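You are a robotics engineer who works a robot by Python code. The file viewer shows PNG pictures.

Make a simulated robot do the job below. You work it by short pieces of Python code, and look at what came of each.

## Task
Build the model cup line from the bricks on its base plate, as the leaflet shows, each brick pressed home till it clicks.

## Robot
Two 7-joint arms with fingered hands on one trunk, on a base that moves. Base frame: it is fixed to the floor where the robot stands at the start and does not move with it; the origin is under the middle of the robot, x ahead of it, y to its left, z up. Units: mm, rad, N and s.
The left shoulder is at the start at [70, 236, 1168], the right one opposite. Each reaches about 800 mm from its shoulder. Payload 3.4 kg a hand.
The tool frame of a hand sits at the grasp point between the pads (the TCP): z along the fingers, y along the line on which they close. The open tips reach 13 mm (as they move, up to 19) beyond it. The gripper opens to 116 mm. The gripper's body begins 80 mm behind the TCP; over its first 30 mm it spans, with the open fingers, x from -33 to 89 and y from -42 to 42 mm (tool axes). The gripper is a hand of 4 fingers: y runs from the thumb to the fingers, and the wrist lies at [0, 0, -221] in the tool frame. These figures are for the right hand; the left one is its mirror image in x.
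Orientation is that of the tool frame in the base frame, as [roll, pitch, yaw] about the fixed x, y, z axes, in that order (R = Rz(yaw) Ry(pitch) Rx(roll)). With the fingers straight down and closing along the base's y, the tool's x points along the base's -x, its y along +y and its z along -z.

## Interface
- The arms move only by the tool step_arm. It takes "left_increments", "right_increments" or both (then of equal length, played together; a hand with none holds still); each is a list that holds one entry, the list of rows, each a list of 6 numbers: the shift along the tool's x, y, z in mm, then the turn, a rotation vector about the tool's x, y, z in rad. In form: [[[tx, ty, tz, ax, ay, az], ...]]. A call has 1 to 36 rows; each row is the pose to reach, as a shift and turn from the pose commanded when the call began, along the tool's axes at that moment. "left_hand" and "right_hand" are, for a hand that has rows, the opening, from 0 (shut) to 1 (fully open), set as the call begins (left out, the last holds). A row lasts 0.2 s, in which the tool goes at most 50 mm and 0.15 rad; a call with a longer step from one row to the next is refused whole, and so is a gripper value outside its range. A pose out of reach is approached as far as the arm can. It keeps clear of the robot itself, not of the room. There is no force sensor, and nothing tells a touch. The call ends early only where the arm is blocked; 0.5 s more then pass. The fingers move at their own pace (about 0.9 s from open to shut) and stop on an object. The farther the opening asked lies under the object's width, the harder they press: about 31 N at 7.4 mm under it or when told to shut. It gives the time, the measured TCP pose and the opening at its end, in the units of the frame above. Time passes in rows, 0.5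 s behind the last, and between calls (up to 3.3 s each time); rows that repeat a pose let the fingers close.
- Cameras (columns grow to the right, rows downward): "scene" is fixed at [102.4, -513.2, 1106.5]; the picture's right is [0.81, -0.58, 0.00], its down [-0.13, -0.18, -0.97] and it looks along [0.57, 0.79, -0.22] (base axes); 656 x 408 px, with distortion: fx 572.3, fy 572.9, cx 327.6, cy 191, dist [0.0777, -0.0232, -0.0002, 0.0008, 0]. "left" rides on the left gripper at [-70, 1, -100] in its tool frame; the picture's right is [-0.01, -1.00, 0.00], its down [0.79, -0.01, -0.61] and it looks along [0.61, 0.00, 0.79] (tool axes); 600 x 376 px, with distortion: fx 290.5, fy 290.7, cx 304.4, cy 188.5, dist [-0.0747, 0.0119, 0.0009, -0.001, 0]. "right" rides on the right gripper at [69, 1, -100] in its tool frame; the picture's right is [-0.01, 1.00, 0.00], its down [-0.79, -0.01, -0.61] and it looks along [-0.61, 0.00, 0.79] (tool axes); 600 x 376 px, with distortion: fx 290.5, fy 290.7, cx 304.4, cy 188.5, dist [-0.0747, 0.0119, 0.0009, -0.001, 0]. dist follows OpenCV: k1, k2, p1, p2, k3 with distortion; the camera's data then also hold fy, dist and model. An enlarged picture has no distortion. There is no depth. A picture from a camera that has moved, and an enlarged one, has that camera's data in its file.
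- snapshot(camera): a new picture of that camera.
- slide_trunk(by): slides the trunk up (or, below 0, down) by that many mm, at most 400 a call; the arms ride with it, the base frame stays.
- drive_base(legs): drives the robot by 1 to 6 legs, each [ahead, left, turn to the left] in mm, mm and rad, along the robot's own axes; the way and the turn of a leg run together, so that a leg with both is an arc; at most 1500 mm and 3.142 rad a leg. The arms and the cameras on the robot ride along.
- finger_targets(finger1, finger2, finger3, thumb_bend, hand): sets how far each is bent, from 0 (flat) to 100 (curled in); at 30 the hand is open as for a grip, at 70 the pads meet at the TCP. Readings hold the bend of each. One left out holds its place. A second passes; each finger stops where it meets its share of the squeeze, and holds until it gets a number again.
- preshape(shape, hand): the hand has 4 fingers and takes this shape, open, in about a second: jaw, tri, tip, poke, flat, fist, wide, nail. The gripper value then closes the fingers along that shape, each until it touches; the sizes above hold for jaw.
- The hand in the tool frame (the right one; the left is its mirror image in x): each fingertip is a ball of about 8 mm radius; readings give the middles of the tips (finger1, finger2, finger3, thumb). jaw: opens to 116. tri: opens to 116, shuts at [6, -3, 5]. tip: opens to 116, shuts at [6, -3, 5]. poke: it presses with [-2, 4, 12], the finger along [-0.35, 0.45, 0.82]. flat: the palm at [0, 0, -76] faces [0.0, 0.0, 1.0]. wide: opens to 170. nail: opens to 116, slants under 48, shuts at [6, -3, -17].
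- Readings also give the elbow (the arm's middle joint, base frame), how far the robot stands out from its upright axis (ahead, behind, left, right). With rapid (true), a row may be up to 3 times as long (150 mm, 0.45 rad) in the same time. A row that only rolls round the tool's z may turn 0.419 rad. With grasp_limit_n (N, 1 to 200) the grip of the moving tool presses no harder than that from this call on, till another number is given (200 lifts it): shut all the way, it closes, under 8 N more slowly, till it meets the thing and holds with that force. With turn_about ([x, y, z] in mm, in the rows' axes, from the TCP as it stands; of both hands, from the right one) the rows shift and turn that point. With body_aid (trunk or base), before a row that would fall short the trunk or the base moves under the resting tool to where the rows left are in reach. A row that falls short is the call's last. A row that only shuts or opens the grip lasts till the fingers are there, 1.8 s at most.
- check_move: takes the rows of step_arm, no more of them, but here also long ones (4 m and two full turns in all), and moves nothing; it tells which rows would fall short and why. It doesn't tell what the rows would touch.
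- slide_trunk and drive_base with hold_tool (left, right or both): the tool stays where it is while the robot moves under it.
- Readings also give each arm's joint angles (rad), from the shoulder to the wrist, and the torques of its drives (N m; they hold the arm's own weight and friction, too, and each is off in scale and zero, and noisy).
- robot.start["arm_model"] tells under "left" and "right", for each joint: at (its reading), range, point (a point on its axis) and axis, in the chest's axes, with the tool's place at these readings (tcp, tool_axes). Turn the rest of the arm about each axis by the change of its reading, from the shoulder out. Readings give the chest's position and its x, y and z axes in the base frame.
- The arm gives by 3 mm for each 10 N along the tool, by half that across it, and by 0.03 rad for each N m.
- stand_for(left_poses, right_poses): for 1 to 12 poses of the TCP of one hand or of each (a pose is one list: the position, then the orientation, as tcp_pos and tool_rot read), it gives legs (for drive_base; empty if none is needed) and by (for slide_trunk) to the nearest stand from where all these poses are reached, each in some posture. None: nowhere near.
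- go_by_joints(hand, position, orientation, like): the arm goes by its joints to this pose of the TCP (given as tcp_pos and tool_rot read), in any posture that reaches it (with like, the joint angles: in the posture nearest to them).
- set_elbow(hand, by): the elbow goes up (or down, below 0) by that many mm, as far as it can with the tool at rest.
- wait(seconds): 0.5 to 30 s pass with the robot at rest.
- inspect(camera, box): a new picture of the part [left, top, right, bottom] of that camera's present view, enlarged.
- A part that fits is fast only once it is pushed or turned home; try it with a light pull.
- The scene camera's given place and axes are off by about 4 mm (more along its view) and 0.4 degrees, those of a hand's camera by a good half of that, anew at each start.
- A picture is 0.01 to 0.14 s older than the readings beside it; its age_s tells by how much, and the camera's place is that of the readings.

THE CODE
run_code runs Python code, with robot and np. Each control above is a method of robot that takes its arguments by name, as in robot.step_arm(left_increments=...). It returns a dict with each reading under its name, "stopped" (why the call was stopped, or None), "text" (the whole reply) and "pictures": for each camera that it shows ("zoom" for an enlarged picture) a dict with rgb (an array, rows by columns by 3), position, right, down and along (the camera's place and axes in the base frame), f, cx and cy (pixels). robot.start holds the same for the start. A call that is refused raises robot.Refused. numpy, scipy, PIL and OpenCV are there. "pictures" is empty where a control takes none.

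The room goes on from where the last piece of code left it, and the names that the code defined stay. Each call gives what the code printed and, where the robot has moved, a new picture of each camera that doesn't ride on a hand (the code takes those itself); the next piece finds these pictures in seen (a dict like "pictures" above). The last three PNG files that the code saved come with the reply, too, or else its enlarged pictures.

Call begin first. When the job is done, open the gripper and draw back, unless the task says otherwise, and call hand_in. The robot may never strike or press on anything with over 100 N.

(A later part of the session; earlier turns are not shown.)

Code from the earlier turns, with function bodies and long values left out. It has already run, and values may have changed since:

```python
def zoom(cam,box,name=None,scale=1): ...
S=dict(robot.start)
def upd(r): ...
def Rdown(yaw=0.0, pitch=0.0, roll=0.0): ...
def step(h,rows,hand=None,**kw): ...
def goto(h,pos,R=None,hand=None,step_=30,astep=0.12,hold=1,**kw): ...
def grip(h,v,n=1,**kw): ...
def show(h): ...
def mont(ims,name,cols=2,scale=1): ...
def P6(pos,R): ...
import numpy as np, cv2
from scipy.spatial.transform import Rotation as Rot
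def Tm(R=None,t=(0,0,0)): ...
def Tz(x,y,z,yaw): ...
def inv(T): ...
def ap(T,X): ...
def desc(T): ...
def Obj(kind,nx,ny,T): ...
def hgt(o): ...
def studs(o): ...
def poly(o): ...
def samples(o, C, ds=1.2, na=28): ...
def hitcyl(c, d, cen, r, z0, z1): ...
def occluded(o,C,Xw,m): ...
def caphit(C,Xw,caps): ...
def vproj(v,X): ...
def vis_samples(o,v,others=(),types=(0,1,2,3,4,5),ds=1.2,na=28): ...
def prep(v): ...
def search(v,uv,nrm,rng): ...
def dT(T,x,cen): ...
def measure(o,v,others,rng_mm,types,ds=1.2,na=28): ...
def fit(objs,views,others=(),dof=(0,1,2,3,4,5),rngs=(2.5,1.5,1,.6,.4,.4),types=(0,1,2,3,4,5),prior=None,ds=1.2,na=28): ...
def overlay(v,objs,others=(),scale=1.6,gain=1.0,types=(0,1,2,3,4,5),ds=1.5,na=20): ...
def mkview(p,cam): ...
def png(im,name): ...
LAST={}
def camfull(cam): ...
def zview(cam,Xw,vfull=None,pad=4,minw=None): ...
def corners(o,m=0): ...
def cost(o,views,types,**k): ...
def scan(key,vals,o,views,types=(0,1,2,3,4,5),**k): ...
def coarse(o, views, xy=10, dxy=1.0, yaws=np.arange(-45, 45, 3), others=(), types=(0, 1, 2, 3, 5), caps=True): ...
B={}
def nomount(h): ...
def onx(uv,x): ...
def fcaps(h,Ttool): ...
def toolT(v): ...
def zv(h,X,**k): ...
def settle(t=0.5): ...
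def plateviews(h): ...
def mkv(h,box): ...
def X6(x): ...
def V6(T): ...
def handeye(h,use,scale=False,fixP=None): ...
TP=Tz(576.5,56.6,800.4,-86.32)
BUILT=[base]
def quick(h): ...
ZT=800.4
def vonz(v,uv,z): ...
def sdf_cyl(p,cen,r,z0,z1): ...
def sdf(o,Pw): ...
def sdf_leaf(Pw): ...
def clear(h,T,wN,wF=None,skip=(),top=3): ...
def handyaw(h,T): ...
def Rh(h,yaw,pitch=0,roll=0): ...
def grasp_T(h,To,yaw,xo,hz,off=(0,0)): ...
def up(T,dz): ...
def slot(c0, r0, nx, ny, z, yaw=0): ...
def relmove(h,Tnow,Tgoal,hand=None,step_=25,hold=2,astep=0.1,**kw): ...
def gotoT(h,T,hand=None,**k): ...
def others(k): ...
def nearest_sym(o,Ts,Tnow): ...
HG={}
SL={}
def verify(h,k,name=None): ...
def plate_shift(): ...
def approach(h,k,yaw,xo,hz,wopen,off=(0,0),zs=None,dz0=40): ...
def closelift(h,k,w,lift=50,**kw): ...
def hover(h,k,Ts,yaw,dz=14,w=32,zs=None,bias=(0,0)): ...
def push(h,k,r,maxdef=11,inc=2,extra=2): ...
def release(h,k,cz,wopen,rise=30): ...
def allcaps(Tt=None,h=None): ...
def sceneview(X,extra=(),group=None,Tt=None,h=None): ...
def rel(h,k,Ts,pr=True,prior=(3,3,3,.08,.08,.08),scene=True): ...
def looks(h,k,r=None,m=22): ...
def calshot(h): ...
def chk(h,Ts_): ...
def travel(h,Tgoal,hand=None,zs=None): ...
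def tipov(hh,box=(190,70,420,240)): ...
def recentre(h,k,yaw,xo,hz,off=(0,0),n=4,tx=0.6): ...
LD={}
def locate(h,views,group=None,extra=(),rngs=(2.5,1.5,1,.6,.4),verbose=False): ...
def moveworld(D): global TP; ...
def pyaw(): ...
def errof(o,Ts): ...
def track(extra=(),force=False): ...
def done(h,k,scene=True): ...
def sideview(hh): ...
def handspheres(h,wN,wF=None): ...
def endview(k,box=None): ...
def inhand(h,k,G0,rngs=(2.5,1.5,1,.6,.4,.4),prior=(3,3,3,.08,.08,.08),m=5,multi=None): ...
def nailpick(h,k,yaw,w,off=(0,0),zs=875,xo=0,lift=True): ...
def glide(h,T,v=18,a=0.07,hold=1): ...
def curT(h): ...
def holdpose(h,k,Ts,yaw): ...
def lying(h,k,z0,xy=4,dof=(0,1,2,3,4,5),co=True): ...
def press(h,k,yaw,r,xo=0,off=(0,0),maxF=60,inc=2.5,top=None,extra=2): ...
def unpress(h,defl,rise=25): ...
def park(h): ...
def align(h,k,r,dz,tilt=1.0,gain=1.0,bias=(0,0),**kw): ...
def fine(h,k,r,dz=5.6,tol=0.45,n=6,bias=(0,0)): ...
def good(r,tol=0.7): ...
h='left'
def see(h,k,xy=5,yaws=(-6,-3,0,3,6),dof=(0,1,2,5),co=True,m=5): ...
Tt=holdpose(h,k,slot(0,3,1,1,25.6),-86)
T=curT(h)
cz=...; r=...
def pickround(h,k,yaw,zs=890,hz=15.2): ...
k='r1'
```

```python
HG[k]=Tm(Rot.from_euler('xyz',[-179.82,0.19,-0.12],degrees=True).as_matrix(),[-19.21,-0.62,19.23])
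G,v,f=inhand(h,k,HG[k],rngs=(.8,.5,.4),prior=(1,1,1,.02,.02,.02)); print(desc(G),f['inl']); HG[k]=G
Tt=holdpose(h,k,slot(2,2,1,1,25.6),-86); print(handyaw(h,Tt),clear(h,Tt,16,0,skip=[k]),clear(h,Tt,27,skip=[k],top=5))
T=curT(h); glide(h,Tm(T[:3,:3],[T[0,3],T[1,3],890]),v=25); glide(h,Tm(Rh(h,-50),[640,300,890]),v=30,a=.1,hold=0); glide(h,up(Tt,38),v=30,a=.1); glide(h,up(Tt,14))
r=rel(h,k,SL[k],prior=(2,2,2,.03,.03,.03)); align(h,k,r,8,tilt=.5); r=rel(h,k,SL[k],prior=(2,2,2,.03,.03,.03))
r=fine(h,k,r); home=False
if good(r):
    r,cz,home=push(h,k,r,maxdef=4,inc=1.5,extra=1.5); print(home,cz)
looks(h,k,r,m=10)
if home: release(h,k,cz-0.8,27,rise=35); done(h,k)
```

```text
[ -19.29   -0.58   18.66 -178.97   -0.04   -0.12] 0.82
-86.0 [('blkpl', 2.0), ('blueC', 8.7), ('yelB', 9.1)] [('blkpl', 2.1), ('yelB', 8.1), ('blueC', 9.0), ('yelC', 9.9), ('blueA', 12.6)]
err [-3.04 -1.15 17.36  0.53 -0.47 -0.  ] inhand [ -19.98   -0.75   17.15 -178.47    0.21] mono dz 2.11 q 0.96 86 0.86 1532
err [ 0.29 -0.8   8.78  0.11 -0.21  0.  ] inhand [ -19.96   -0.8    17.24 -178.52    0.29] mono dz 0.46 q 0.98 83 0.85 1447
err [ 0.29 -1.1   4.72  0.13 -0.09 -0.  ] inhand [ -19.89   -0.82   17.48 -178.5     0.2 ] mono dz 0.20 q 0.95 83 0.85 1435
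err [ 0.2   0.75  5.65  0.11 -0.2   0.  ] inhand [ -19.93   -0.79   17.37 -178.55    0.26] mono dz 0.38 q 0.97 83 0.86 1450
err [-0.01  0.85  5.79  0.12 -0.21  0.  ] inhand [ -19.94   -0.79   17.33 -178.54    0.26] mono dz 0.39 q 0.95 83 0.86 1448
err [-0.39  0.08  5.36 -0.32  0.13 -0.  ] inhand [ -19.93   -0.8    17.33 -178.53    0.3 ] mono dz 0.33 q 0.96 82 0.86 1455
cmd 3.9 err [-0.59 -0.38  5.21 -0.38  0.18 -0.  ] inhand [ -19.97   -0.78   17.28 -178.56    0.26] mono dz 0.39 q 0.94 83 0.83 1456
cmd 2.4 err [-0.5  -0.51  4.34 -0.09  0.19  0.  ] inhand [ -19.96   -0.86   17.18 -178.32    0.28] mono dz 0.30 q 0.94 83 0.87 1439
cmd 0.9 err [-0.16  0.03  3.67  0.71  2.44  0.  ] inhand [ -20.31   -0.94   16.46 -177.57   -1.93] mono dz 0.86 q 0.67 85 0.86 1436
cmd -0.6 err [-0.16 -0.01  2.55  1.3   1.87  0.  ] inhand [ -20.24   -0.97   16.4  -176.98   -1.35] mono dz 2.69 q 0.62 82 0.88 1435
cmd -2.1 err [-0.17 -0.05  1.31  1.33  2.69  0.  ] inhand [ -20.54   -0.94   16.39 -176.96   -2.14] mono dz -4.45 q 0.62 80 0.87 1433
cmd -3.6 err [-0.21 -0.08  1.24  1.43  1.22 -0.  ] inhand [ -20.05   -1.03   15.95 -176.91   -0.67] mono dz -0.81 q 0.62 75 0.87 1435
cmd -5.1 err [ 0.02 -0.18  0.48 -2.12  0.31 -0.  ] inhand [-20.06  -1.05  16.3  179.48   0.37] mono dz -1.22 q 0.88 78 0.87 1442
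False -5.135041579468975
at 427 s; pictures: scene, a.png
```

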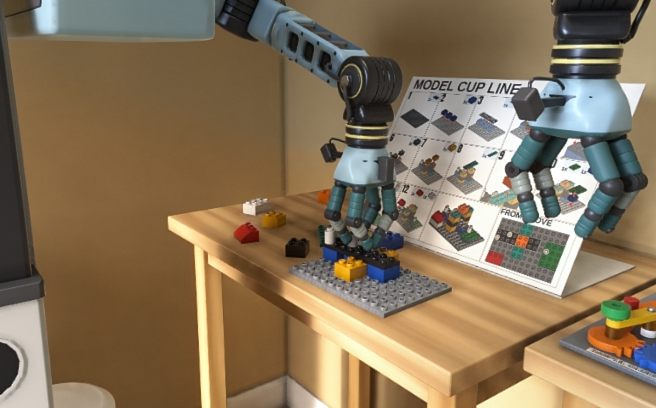

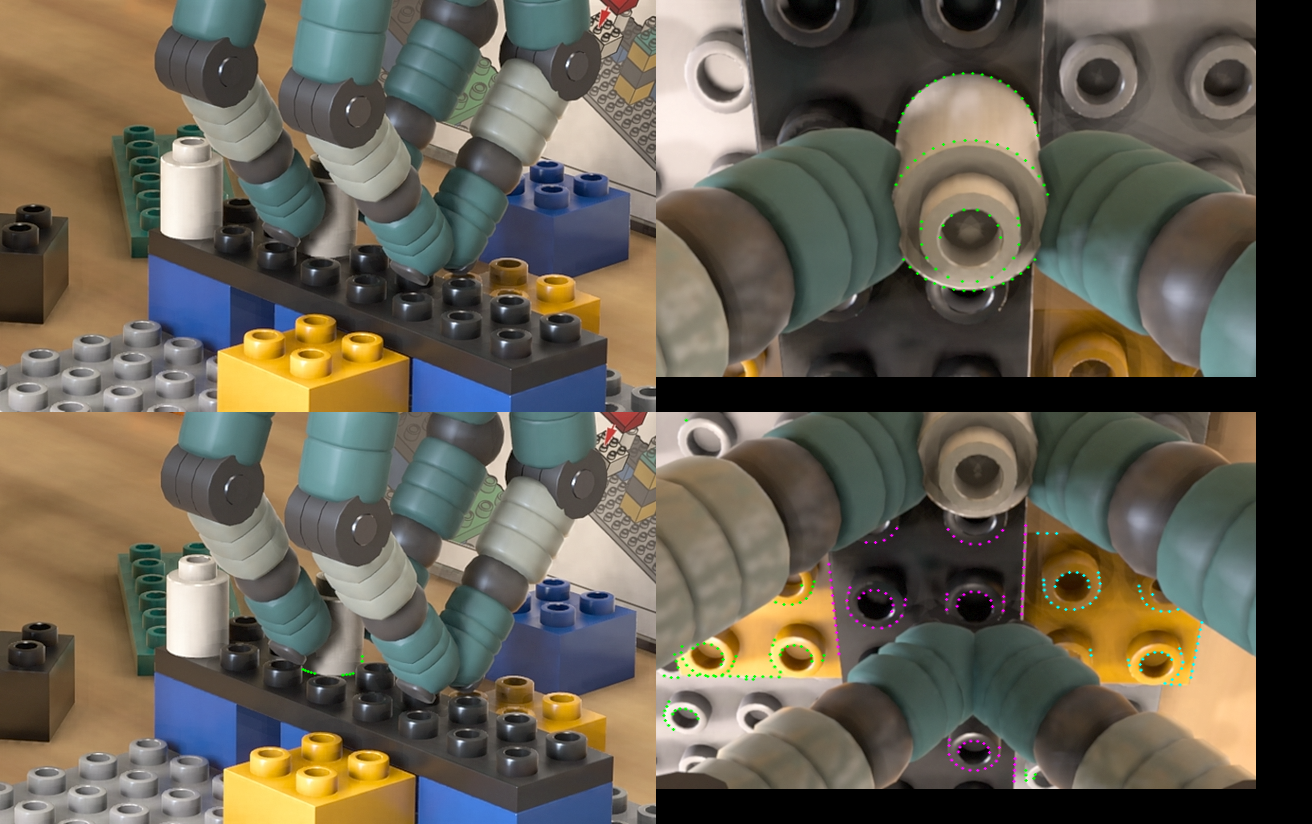

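```python
release(h,k,cz-1.2,27,rise=35); done(h,k)
```

```text
plate moved [-0.56 -6.32  0.86] 0.87 now [568.54  58.59 -84.63]
verify left r1 [ 0.08 -0.14  0.2  -2.18  1.01 -0.  ] 0.94 93
verify scene r1 [ 0.23  0.11  0.33  0.33 -0.68  0.  ] 0.61 74
at 431 s; pictures: scene, b.png
```

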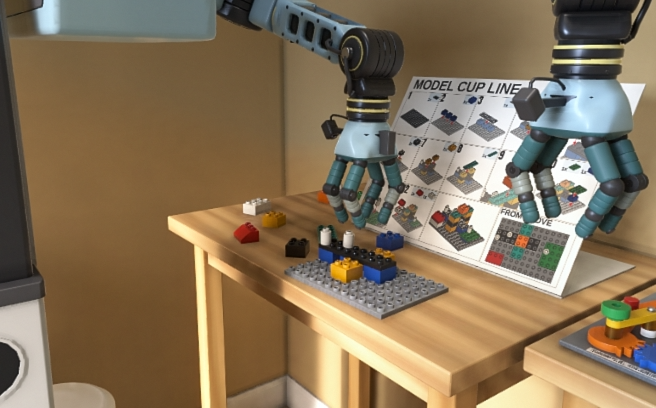

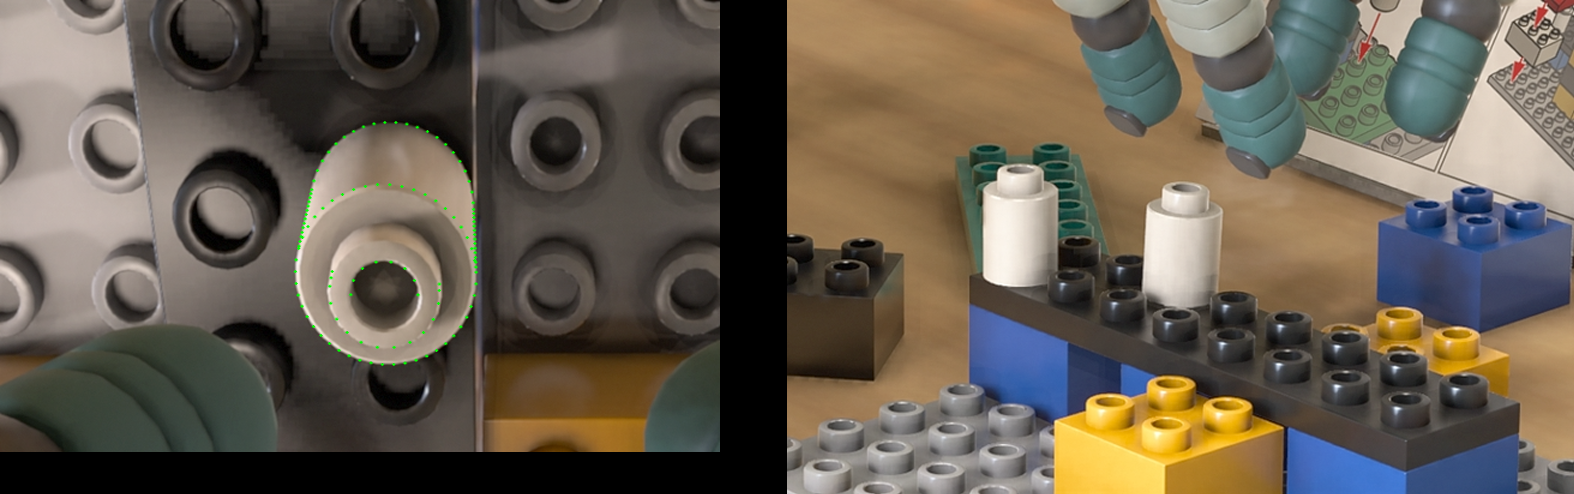

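```python
BUILT[:]=[b for b in BUILT if b is not B[k]]
grip(h,0,n=2,grasp_limit_n=200)
B[k]['T']=SL[k].copy()
r=lying(h,k,0.3,co=False)
B[k]['T']=Tz(*B[k]['T'][:3,3],pyaw())
def press_round(h,k,yaw,r,xo=19,F=14):
    Tc=lambda dz: grasp_T(h,SL[k],yaw,xo,19.2+4.1+8+dz)
    relmove(h,r['Tt'],Tc(7)); r=lying(h,k,None,co=False)
    for i in range(3):
        relmove(h,r['Tt'],Tc(2.5)); r=lying(h,k,None,co=False); e=desc(inv(r['Tt'])@Tc(2.5)); print('start err',e)
        if np.hypot(*e[:2])<0.7: break
    cz=r['Tt'][2,3]
    for i in range(8):
        step(h,[[0,0,1.5,0,0,0]]*2); cz-=1.5; r=lying(h,k,None,co=False); Fn=(r['Tt'][2,3]-cz)/0.3
        print('   F~%.0f'%Fn,'tool over seat',desc(inv(SL[k])@r['Tt'])[:3])
        if Fn>F: break
    return r,r['Tt'][2,3]-cz
r,defl=press_round(h,k,-86,r); looks(h,k,r,m=10)
unpress(h,defl); grip(h,40/116); done(h,k)
```

```text
lies [ 0.09 -0.15  0.27 -2.08  0.88 -0.  ] 0.89 204 0.82 0.85 [ 0.1  -0.11 -0.02]
lies [ 0.11 -0.12  0.33 -2.23  0.88 -0.  ] 0.89 156 0.82 0.85 [ 0.09 -0.11 -0.02]
lies [ 0.09 -0.14  0.31 -2.33  0.9  -0.  ] 0.89 128 0.84 0.87 [ 0.04 -0.06 -0.01]
start err [ 0.8   0.07  0.48 -0.27  0.03  0.18]
lies [ 0.09 -0.13  0.35 -2.28  0.89 -0.  ] 0.91 125 0.84 0.87 [ 0.04 -0.06 -0.01]
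start err [ 0.36 -0.02 -0.    0.52  0.04 -0.32]
lies [ 0.06 -0.11  0.51 -2.13  0.92 -0.  ] 0.9 115 0.85 0.86 [ 0.04 -0.06 -0.01]
   F~0 tool over seat [19.05  0.06 36.97]
lies [-0.04 -0.11  0.65 -1.9   2.11  0.  ] 0.95 108 0.85 0.86 [ 0.04 -0.06 -0.01]
   F~3 tool over seat [18.82 -0.34 36.28]
lies [-0.05 -0.11  0.57 -1.13  2.07  0.  ] 0.94 107 0.85 0.87 [ 0.03 -0.06 -0.01]
   F~7 tool over seat [18.94 -0.32 35.91]
lies [-0.05 -0.09  0.46 -0.35  1.75  0.  ] 0.93 109 0.84 0.86 [ 0.06 -0.08 -0.01]
   F~11 tool over seat [19.   -0.39 35.58]
lies [-0.01 -0.06  0.21  0.17  0.97  0.  ] 0.96 101 0.85 0.85 [ 0.12 -0.13 -0.01]
   F~14 tool over seat [18.83 -0.37 35.2 ]
plate moved [-0.01  0.05  0.  ] 0.87 now [568.58  58.61 -84.62]
verify left r1 [ 0.07  0.    0.07  0.04 -0.34  0.  ] 0.95 94
verify scene r1 [ 0.38 -0.23 -0.01 -0.7  -1.13  0.  ] 0.91 78
at 440 s; pictures: scene, a.png, b.png
```

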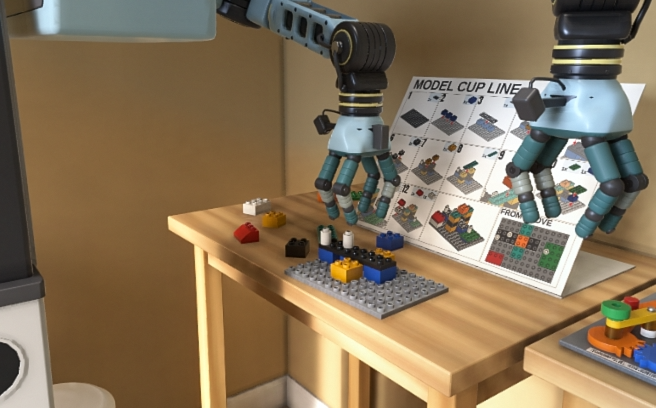

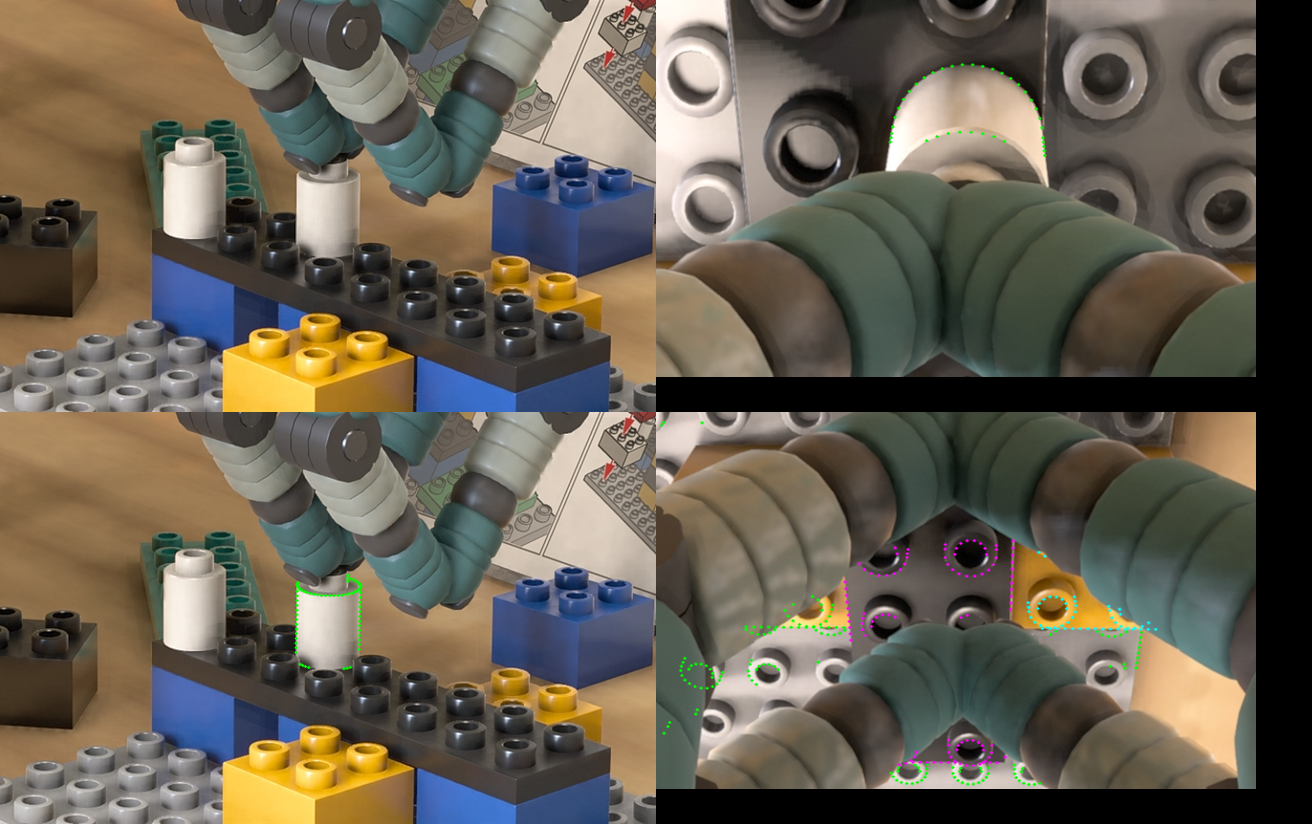

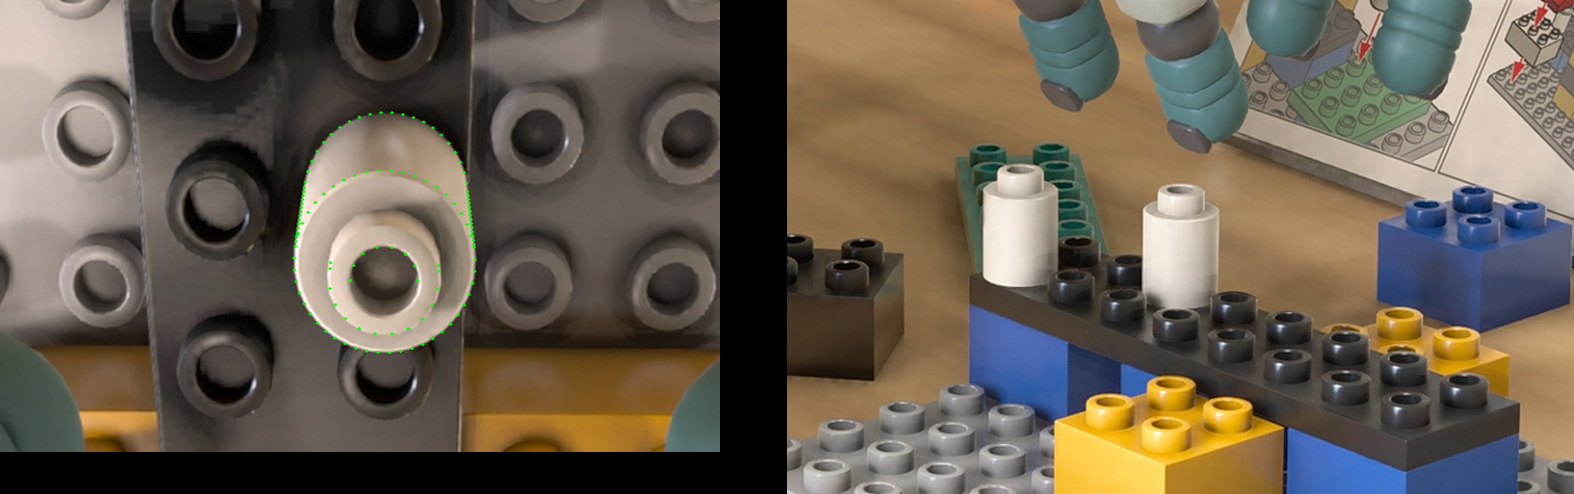

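```python
k='r2'; BUILT[:]=[b for b in BUILT if b is not B[k]]
grip(h,0,n=2)
Tc=grasp_T(h,SL[k],-86,-19,19.2+4.1+8); print(clear(h,Tc,0,skip=[k]))
gotoT(h,up(Tc,18)); B[k]['T']=SL[k].copy(); r=lying(h,k,0,co=False)
r,defl=press_round(h,k,-86,r,xo=-19,F=13); looks(h,k,r,m=10)
unpress(h,defl); grip(h,44/116); done(h,k)
for kk in('blkA','blkB'):
    oy=desc(B[kk]['T'])[5]
    for yw in(oy-180,oy-90,oy,oy+90):
        for xo in(19,-19): print(kk,round(yw),xo,clear('left',grasp_T('left',B[kk]['T'],yw,xo,14.5),44,skip=[kk]))
```

```text
[('blkpl', 19.1), ('r1', 19.9), ('blueA', 25.5)]
lies [-0.    0.03 -0.05  0.01  0.04  0.  ] 0.87 239 0.79 0.86 [ 0.09 -0.13 -0.  ]
lies [-0.2   0.13 -0.04  0.13  0.73  0.  ] 0.83 188 0.8 0.86 [ 0.09 -0.12 -0.  ]
lies [-0.07  0.11  0.14  0.1   0.07 -0.  ] 0.85 178 0.8 0.86 [ 0.09 -0.12 -0.  ]
start err [-0.27  0.37  0.35 -0.18 -0.06  0.1 ]
lies [-0.06  0.13  0.16  0.13 -0.02 -0.  ] 0.83 171 0.83 0.86 [ 0.09 -0.13 -0.  ]
   F~1 tool over seat [-18.56   0.45  37.48]
lies [ 0.04  0.11  0.16  0.1  -0.31  0.  ] 0.88 163 0.81 0.86 [ 0.09 -0.12 -0.  ]
   F~3 tool over seat [-19.    0.6  36.6]
lies [-0.05  0.11  0.4   0.24  0.92  0.  ] 0.91 154 0.84 0.86 [ 0.07  0.08 -0.09]
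   F~2 tool over seat [-18.72   0.24  34.95]
lies [-0.06  0.11  0.35  0.33  0.99  0.  ] 0.94 148 0.84 0.86 [ 0.09  0.08 -0.09]
   F~6 tool over seat [-18.61   0.06  34.62]
lies [-0.11 -0.02  0.56 -0.29  3.57  0.  ] 0.7 142 0.6 0.86 [ 0.1   0.1  -0.09]
   F~11 tool over seat [-17.1   -0.01  34.66]
lies [-0.13 -0.01  0.46 -0.42  3.67  0.  ] 0.67 138 0.6 0.86 [ 0.15  0.12 -0.09]
   F~15 tool over seat [-16.92   0.02  34.29]
plate moved [-6.05  0.66  0.05] 0.88 now [568.68  64.7  -84.57]
verify left r2 [ 0.31  0.05 -0.12  0.13 -0.6   0.  ] 0.97 99
verify scene r2 [ 0.32 -0.25 -0.02 -0.73 -0.97  0.  ] 0.88 86
blkA -226 19 [('table', 6.3), ('base', 22.0), ('teal', 27.2)]
blkA -226 -19 [('blueA', -5.7), ('blkpl', -2.7), ('base', -2.0)]
blkA -136 19 [('r2', -8.0), ('blkpl', -1.9), ('base', -1.5)]
blkA -136 -19 [('teal', 1.7), ('table', 6.3), ('blkpl', 6.5)]
blkA -46 19 [('blueA', -5.7), ('blkpl', -2.7), ('base', -2.0)]
blkA -46 -19 [('table', 6.3), ('base', 22.0), ('teal', 27.2)]
blkA 44 19 [('teal', 1.7), ('table', 6.3), ('blkpl', 6.5)]
blkA 44 -19 [('r2', -8.0), ('blkpl', -1.9), ('base', -1.5)]
blkB -169 19 [('leaf', -8.4), ('yelD', 6.2), ('table', 6.3)]
blkB -169 -19 [('table', 6.3), ('leaf', 8.8), ('green', 23.9)]
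blkB -79 19 [('leaf', -17.7), ('yelD', 5.3), ('table', 6.3)]
blkB -79 -19 [('yelD', 5.3), ('table', 6.3), ('leaf', 14.6)]
blkB 11 19 [('table', 6.3), ('leaf', 8.8), ('green', 23.9)]
blkB 11 -19 [('leaf', -8.4), ('yelD', 6.2), ('table', 6.3)]
blkB 101 19 [('yelD', 5.3), ('table', 6.3), ('leaf', 14.6)]
blkB 101 -19 [('leaf', -17.7), ('yelD', 5.3), ('table', 6.3)]
at 453 s; pictures: scene, a.png, b.png
```

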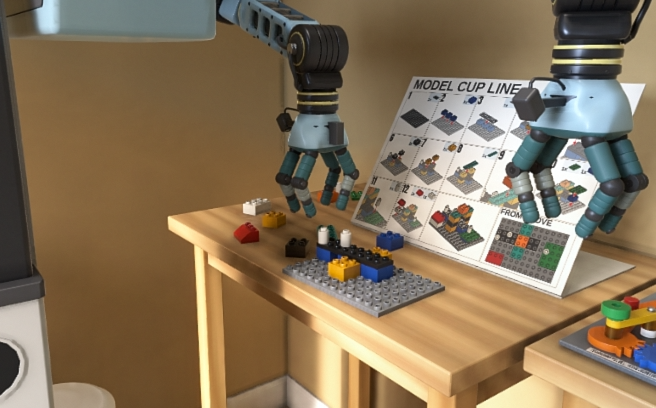

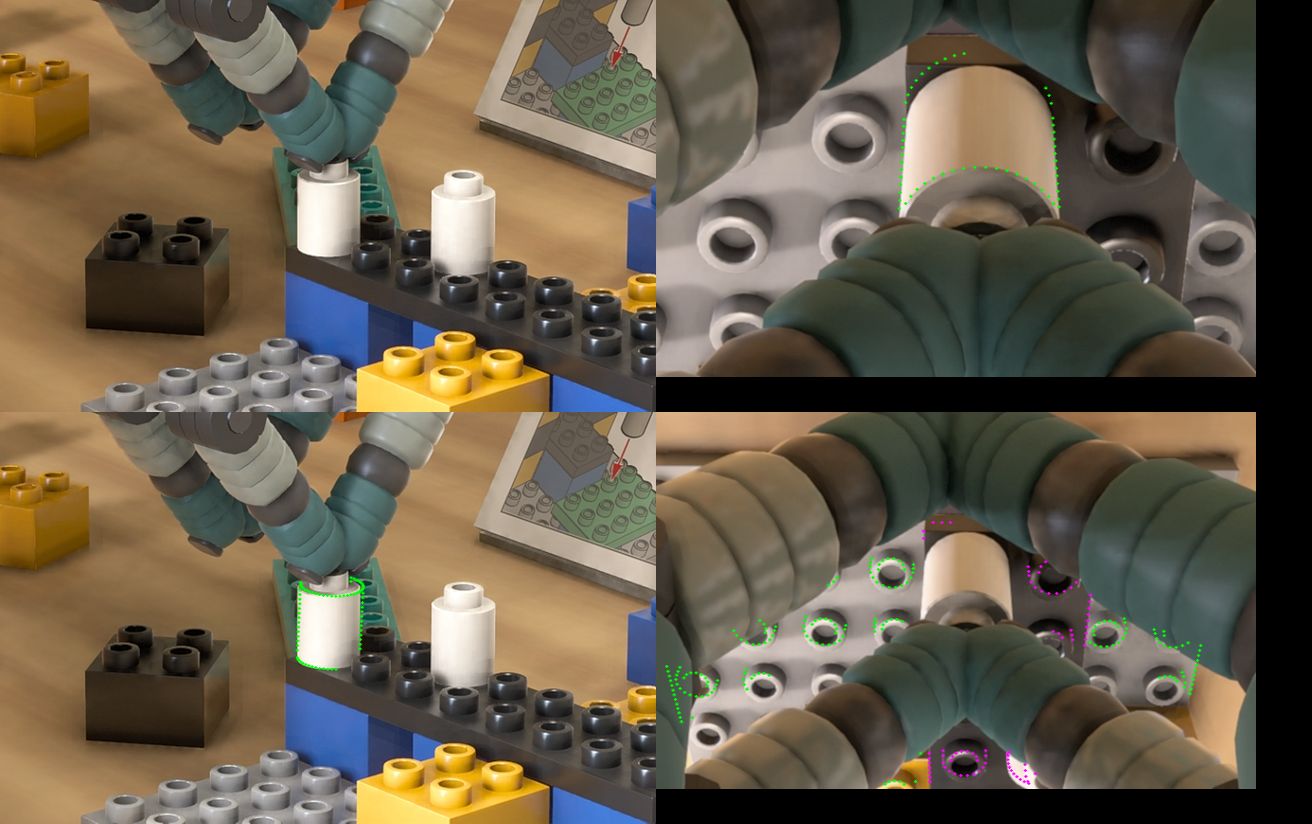

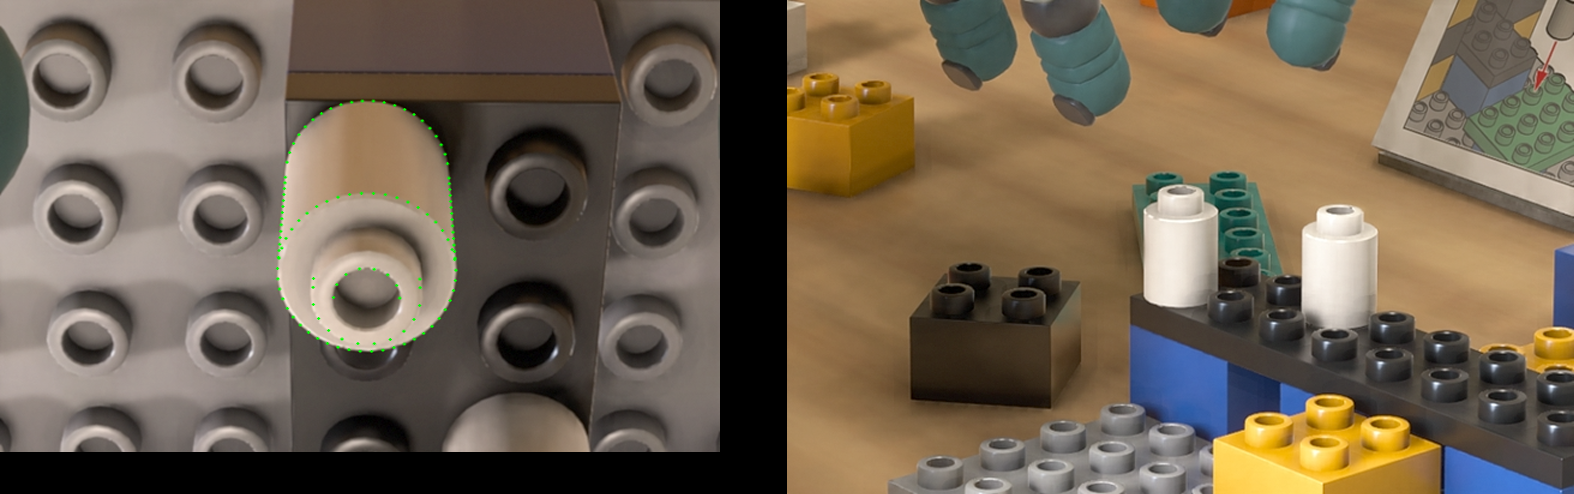

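```python
k='blkA'
grip(h,44/116,grasp_limit_n=200)
v=approach(h,k,-46,-19,14.8,44,zs=900)
v=closelift(h,k,31.5); png(overlay(v,B[k],gain=1.6),'c.png')
Tt=holdpose(h,k,slot(4,0,2,2,19.2),-176); print(handyaw(h,Tt),clear(h,Tt,30,0,skip=[k]),clear(h,Tt,42,skip=[k]))
T=curT(h); print(chk(h,[Tm(Rh(h,-110),[600,180,900]),up(Tt,50),Tt]))
```

```text
yaw -46 clear [('table', 6.6), ('base', 22.1), ('teal', 27.2)]
seen [557.49 205.27 800.38   0.     0.   -45.96] 0.85 231
 grasp err [-0.41  0.71  0.42 -0.01 -0.17  0.18] 0.88
closed [  16.88   -0.4    19.16 -179.64   -0.89   -0.26] 0.88 [65.0, 60.0, 60.0, 63.0]
lifted [ 18.18   0.1   19.91 179.67   0.39   0.39] 0.89
-174.1870801079022 [('yelB', 3.1), ('blkpl', 9.5), ('r1', 11.0)] [('r1', 6.3), ('blkpl', 9.3), ('yelB', 11.9)]
every row is in reach
at 463 s; pictures: scene, c.png
```

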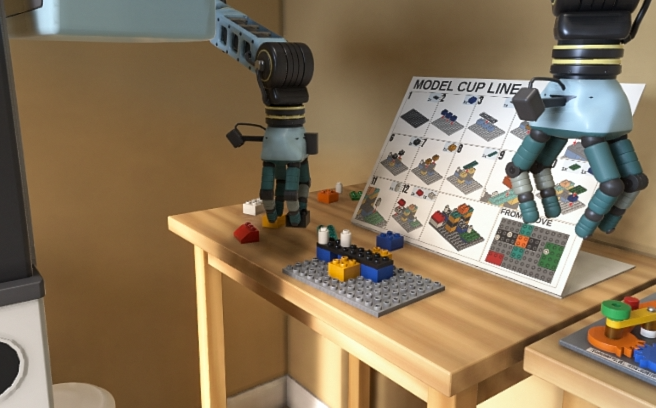

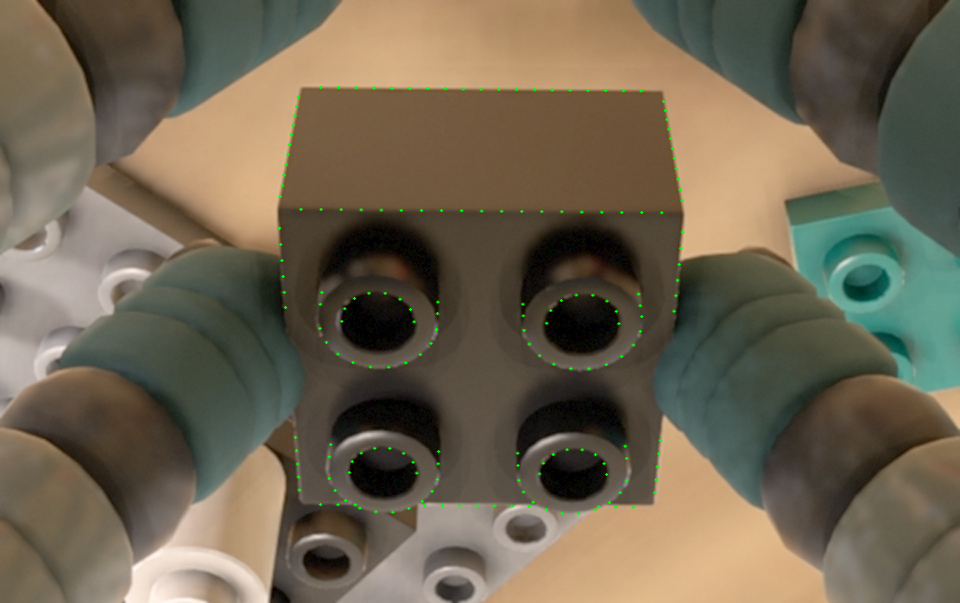

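```python
T=curT(h); gotoT(h,Tm(T[:3,:3],[T[0,3],T[1,3],905]),hold=0); gotoT(h,Tm(Rh(h,-110),[600,160,905]),hold=0); gotoT(h,Tm(Tt[:3,:3],[Tt[0,3]+3,Tt[1,3],905]),hold=0)
gotoT(h,Tm(None,TP[:3,:3]@[0,3,22])@Tt); r=rel(h,k,SL[k]); print(S['left_joint angles'])
align(h,k,r,9,bias=(0,1.2),step_=8); r=rel(h,k,SL[k])
r=fine(h,k,r,dz=5.4,bias=(0,0.4)); home=False
if good(r,0.9):
    r,cz,home=push(h,k,r,maxdef=10,extra=1.5); print(home,cz)
looks(h,k,r)
```

```text
err [-1.44  3.54 22.12  0.24 -0.35  0.69] inhand [  18.02   -0.23   19.64 -179.78    0.02] mono dz 0.35 q 0.86 517 0.86 927
[1.375, 0.099, -1.923, 1.477, -1.752, 1.185, -0.014]
err [0.17 2.04 9.48 0.34 0.18 0.05] inhand [ 17.76  -0.01  19.5  179.91  -0.28] mono dz 0.50 q 0.87 519 0.87 967
err [-0.5   0.96  6.06  0.59  0.1   0.21] inhand [ 17.67  -0.03  19.54 179.96  -0.52] mono dz -0.16 q 0.84 481 0.89 869
err [ 0.57  0.07  5.51 -0.46 -0.22 -0.64] inhand [  17.8    -0.27   19.57 -179.68   -0.24] mono dz 0.32 q 0.84 483 0.88 896
err [-0.08 -0.2   5.28  0.65 -0.27  0.19] inhand [  17.55   -0.11   19.58 -179.92   -1.02] mono dz -0.09 q 0.83 474 0.88 915
err [ 0.37  0.56  4.91 -0.25  0.38  0.11] inhand [ 17.72   0.01  19.62 179.85  -0.56] mono dz 0.19 q 0.84 482 0.9 854
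cmd 2.9 err [-0.2   0.2   3.26 -1.16  0.56 -0.05] inhand [ 17.76   0.14  19.53 179.59  -0.61] mono dz -0.19 q 0.81 476 0.71 783
cmd 0.9 err [-0.03  0.12  3.4  -0.04  0.36  0.31] inhand [ 17.65   0.06  19.33 179.85  -0.79] mono dz -0.13 q 0.86 474 0.89 826
cmd -1.1 err [-0.02  0.12  3.1   0.11  0.35  0.28] inhand [ 17.59   0.15  18.97 179.86  -1.  ] mono dz -0.10 q 0.86 478 0.89 822
cmd -3.1 err [-0.01  0.14  1.49  0.66  0.05  0.33] inhand [  17.48    0.09   18.85 -179.88   -1.67] mono dz 0.28 q 0.85 473 0.88 828
cmd -5.1 err [ 0.01  0.11  0.21 -0.27  0.04  0.32] inhand [  17.58    0.09   18.53 -179.89   -0.75] mono dz 0.12 q 0.84 464 0.9 822
True -6.588793339083395
at 478 s; pictures: scene, a.png
```

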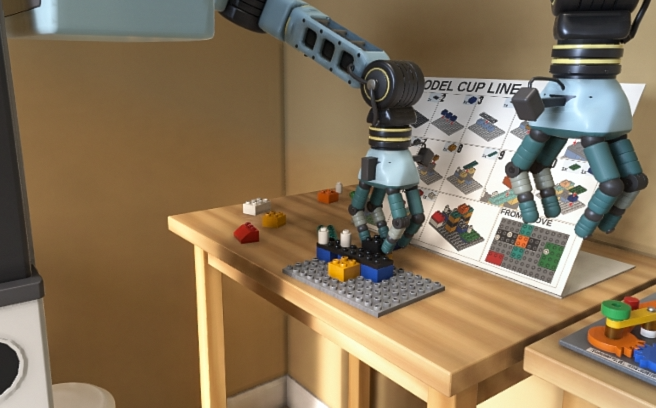

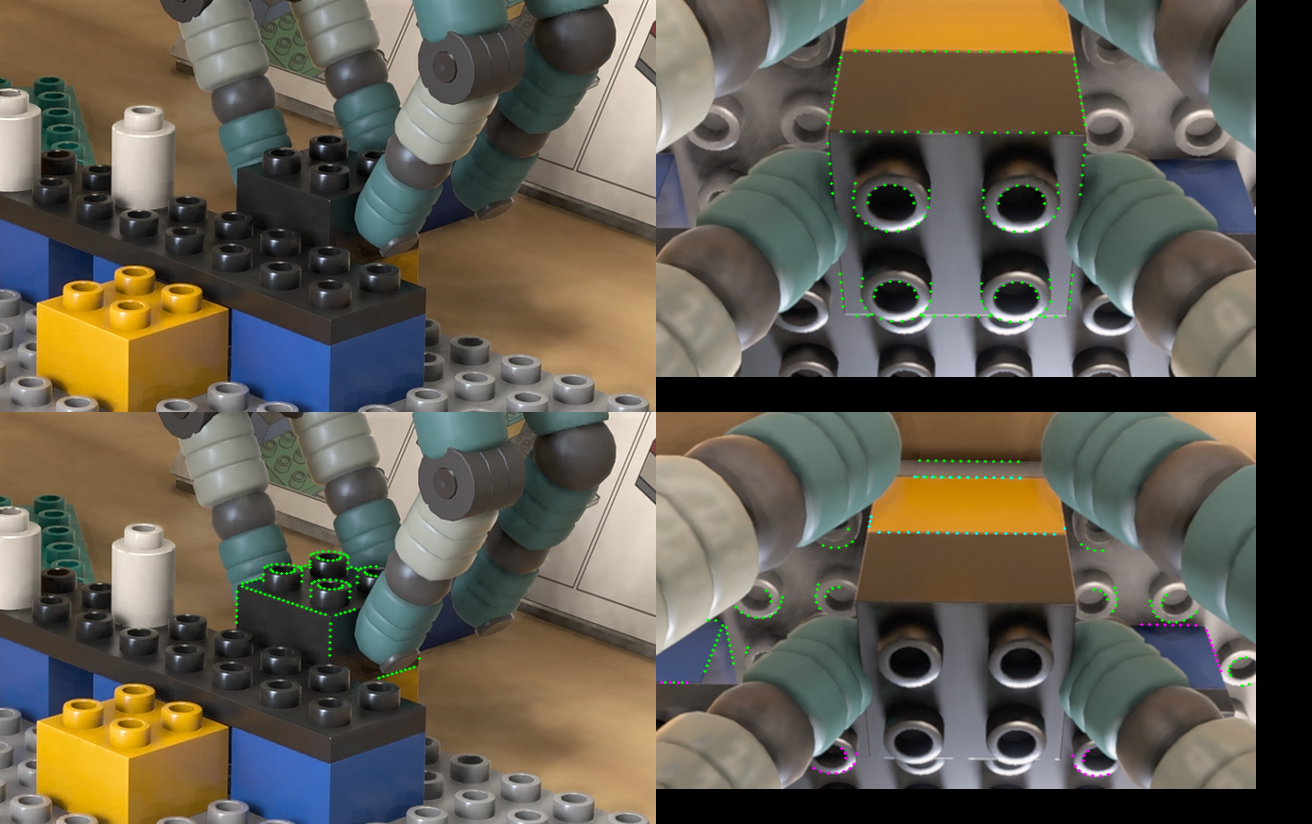

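```python
step(h,[[0,0,1.5,0,0,0]]*2); cz-=1.5; r=rel(h,k,SL[k])
release(h,k,cz-0.3,40,rise=35); done(h,k)
travel('right',Tm(Rh('right',0),[530,-280,950]),zs=950); print(S['right_joint angles'],S['right_elbow'])
T=curT(h); gotoT(h,Tm(T[:3,:3],[T[0,3],T[1,3],915]),hold=0); gotoT(h,Tm(Rh(h,-100),[600,200,915]),hold=0); gotoT(h,Tm(Rh(h,-20),[590,420,900])); print(S['left_joint angles'],S['left_elbow'])
print(robot.stand_for(left_poses=[P6([913,342,820],Rh(h,11)),P6([913,342,870],Rh(h,11)),P6([878,435,790],Rh(h,-30)),P6([880,507,820],Rh(h,0)),P6([545,80,840],Rh(h,-175))])['text'])
```

```text
err [ 0.25 -0.05 -0.02 -0.09 -0.31  0.1 ] inhand [  17.74   -0.27   18.47 -179.61   -1.  ] mono dz -0.08 q 0.87 467 0.89 816
plate moved [-1.7   6.73  1.89] 0.82 now [575.21  67.02 -82.68]
verify left blkA [ 0.13  0.24  0.53 -0.46 -0.34  0.31] 0.89 292
verify scene blkA [ 0.08  0.08  0.06  0.25 -0.24 -0.  ] 0.87 223
[1.019, 1.836, -1.417, 2.272, 1.419, -1.19, -1.101] [266.4, -379.5, 1290.7]
[1.463, 1.333, -1.941, 2.164, -1.876, 1.189, 2.115] [391.7, 619.6, 1238.3]
legs: [[150.0, 75.0, 0.0], [0.0, 0.0, -0.262]]
by: 0.0
at 492 s; pictures: scene, b.png
```

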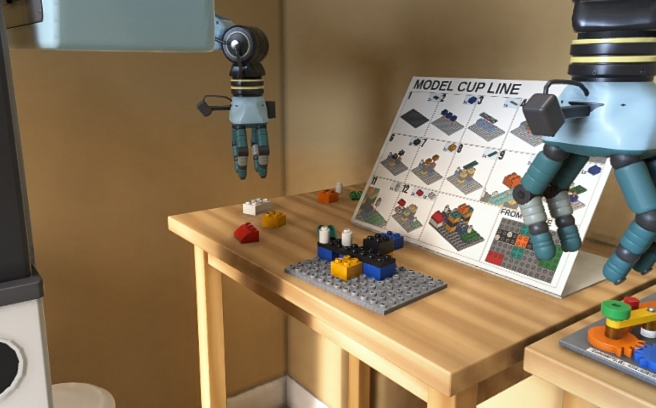

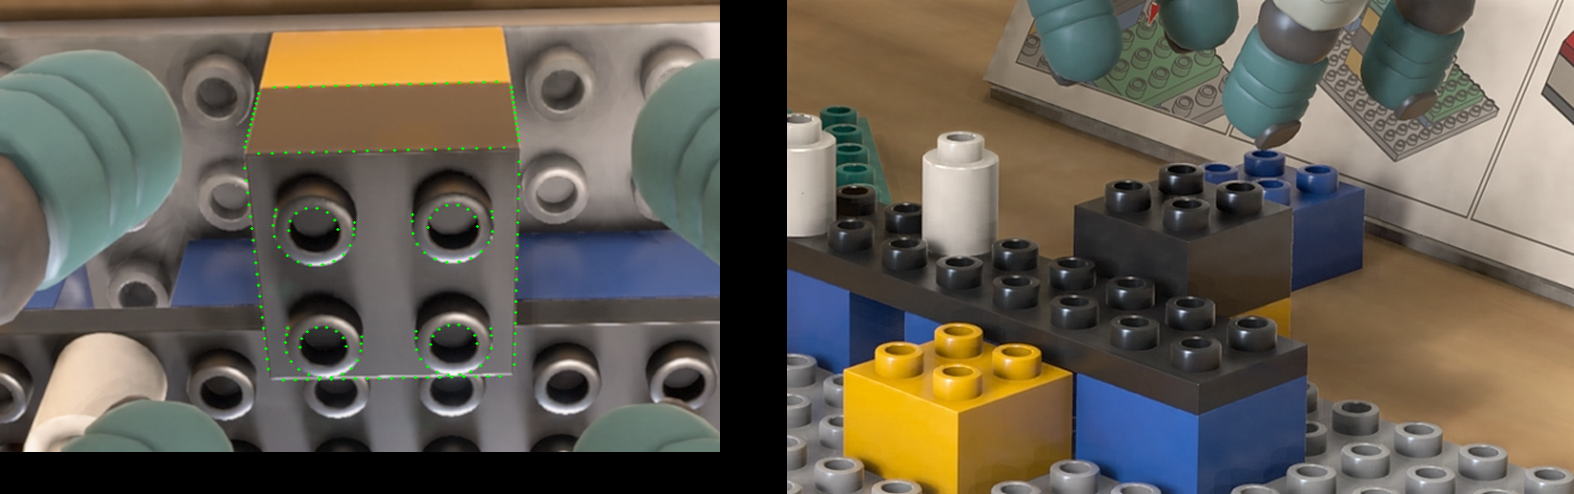

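```python
r=upd(robot.drive_base(legs=[[150,55,0]])); print(S['robot x, y, heading'],S['left_tcp_pos'],S['right_tcp_pos']); settle(1); LD.clear()
ims=[]
for kk in('blkB','yelD','green','r3'):
    v,f=see(h,kk,xy=9,dof=(0,1,5)); print(kk,desc(B[kk]['T']),f['inl'],f['n']); ims.append(overlay(v,B[kk],scale=1,gain=1.3))
mont(ims,'a.png'); png(overlay(LAST[h],[],scale=1.6),'b.png')
```

```text
[385.6, 184.8, -0.004] [740.1, 477.3, 899.2] [679.2, -223.2, 951.8]
blkB [895.5  338.61 800.4    0.     0.    10.59] 0.8 231
yelD [821.37 346.84 800.4    0.     0.    39.12] 1.0 15
green [877.68 435.25 800.4    0.     0.    59.36] 0.94 539
r3 [845.59 497.71 800.4    0.     0.     0.  ] 0 0
at 495 s; pictures: scene, a.png, b.png
```

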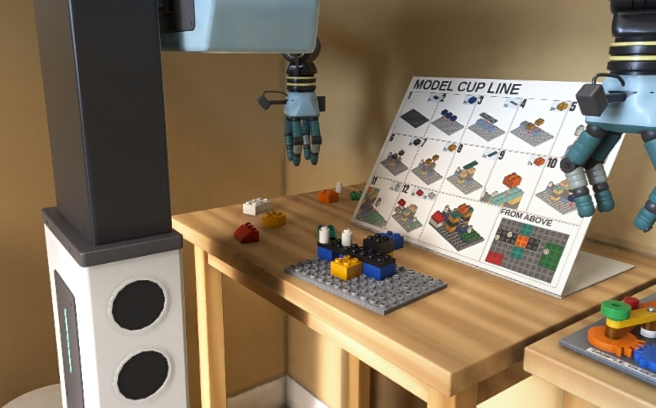

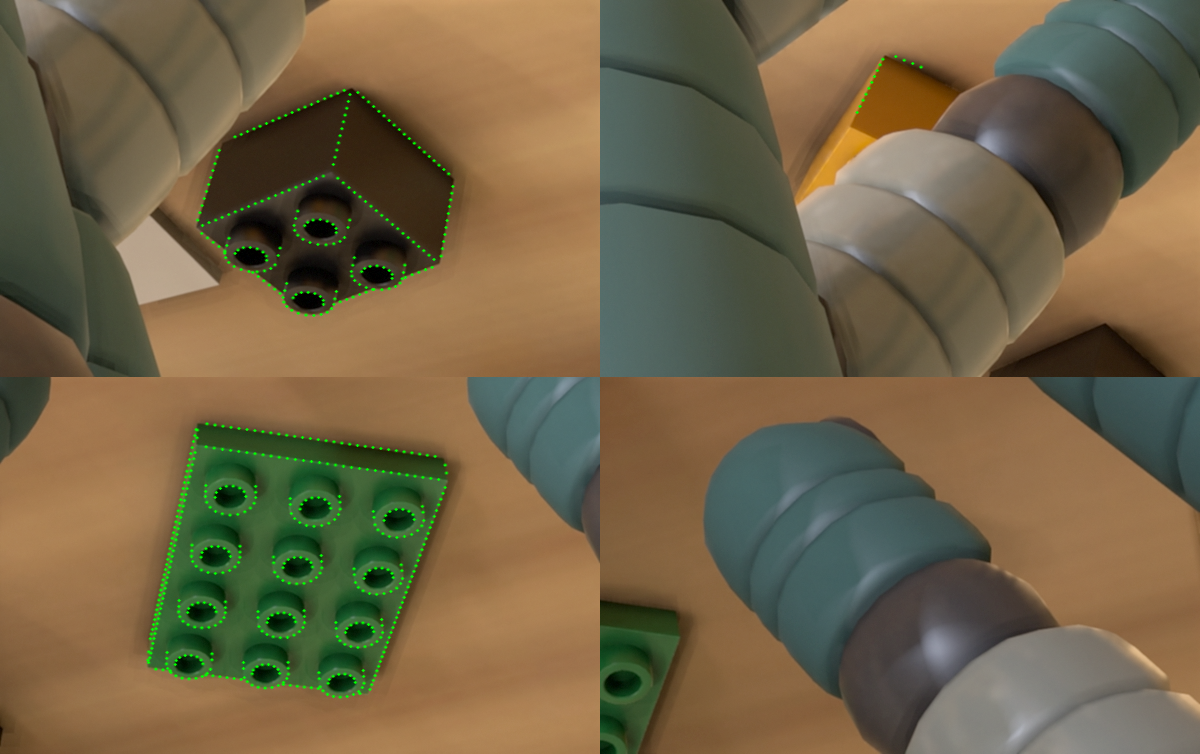

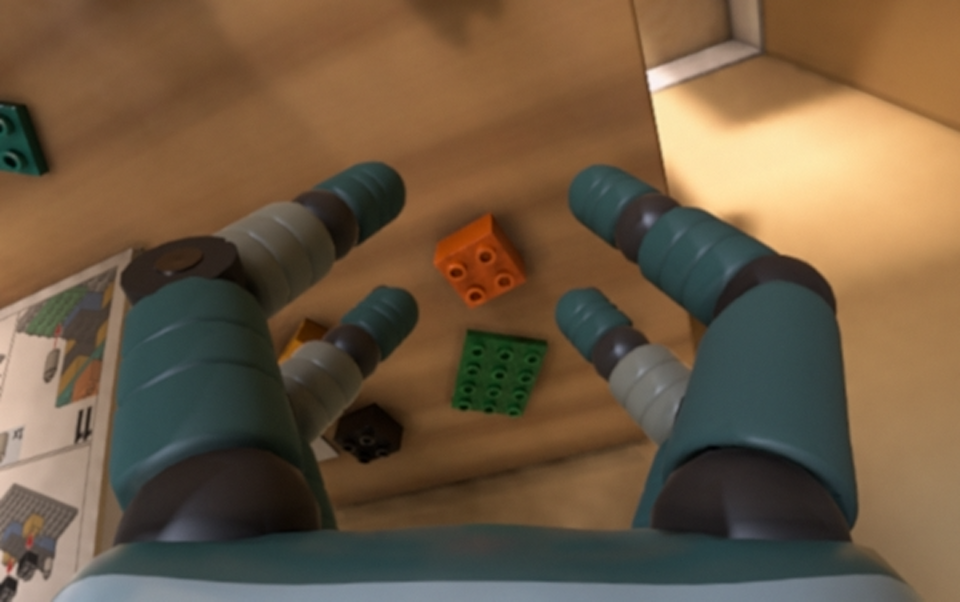

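```python
B['yelD']['T']=Tz(821.7,343.3,ZT,33.6); B['r3']['T']=Tz(862,507,ZT,0)
LEAN=[0.]
def grasp_T(h,To,yaw,xo,hz,off=(0,0)):
    oy=np.degrees(np.arctan2(To[1,0],To[0,0])); y=oy+90*np.round((yaw-oy)/90); sx=1 if h=='right' else -1
    R=Rh(h,y)@Rot.from_euler('y',-sx*LEAN[0],degrees=True).as_matrix()
    return Tm(R,ap(To,[off[0],off[1],hz])-R@np.array([sx*xo,0,4.6]))
k='blkB'
for L in(0,6):
    LEAN[0]=L; Tg=grasp_T(h,B[k]['T'],-79,-19,15.8); print(L,'wrist',ap(Tg,[0,0,-221]),[clear(h,up(Tg,d),42,skip=[k]) for d in(0,40)])
print(chk(h,[Tm(Tg[:3,:3],Tg[:3,3]+[-20,70,60]),up(Tg,35),Tg]))
```

```text
0 wrist [ 892.01  357.29 1041.8 ] [[('table', 7.6), ('yelD', 11.2), ('leaf', 16.3)], [('leaf', 15.9), ('yelD', 35.6), ('table', 47.6)]]
6 wrist [ 887.69  380.37 1038.58] [[('table', 3.6), ('yelD', 10.6), ('green', 22.3)], [('yelD', 35.6), ('leaf', 36.3), ('table', 43.6)]]
every row is in reach
at 495 s; pictures: scene
```

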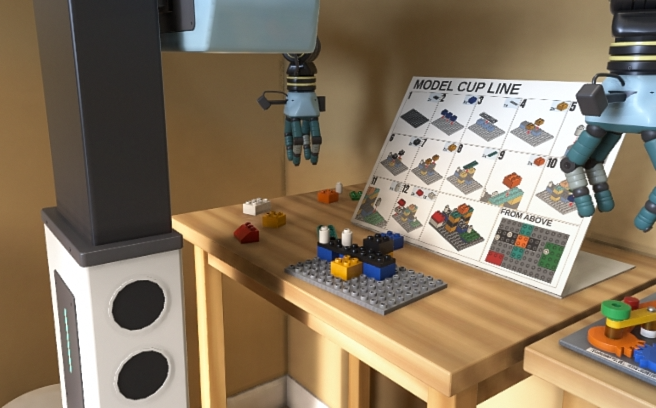

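```python
lf=camfull('left'); sf=camfull('scene')
def vray(v,uv):
    o=v['T'][:3,3]; p=vonz(v,uv,0)[0]; d=p-o; return o,d/np.linalg.norm(d)
def vtri(obs):
    A=np.zeros((3,3));b=np.zeros(3); L=[vray(v,uv) for v,uv in obs]
    for o,d in L: M=np.eye(3)-np.outer(d,d);A+=M;b+=M@o
    X=np.linalg.solve(A,b); return X,[float(np.linalg.norm(np.cross(X-o,d))) for o,d in L]
print('room corner',vtri([(lf,(762/1.6,52/1.6)),(sf,(286,375))]))
print('table back',vonz(lf,[(345/1.6,505/1.6),(640/1.6,445/1.6)],ZT))
gotoT(h,Tm(Tg[:3,:3],Tg[:3,3]+[-20,70,60]),hand=42/116); print(S['left_joint angles'],S['left_elbow'])
png(overlay(camfull(h),[],scale=1.6),'a.png'); png(overlay(mkview(zoom('scene',[300,20,500,220]),'scene'),[],scale=1.5),'b.png')
```

```text
room corner (array([967.91, 927.92,  97.03]), [2.318007065979814, 2.3180070659797885])
table back [[987.42 262.21 800.4 ]
 [986.97 508.91 800.4 ]]
[1.438, 0.899, -1.883, 1.597, -1.602, 1.075, 0.888] [642.0, 616.8, 1222.6]
at 498 s; pictures: scene, a.png, b.png
```

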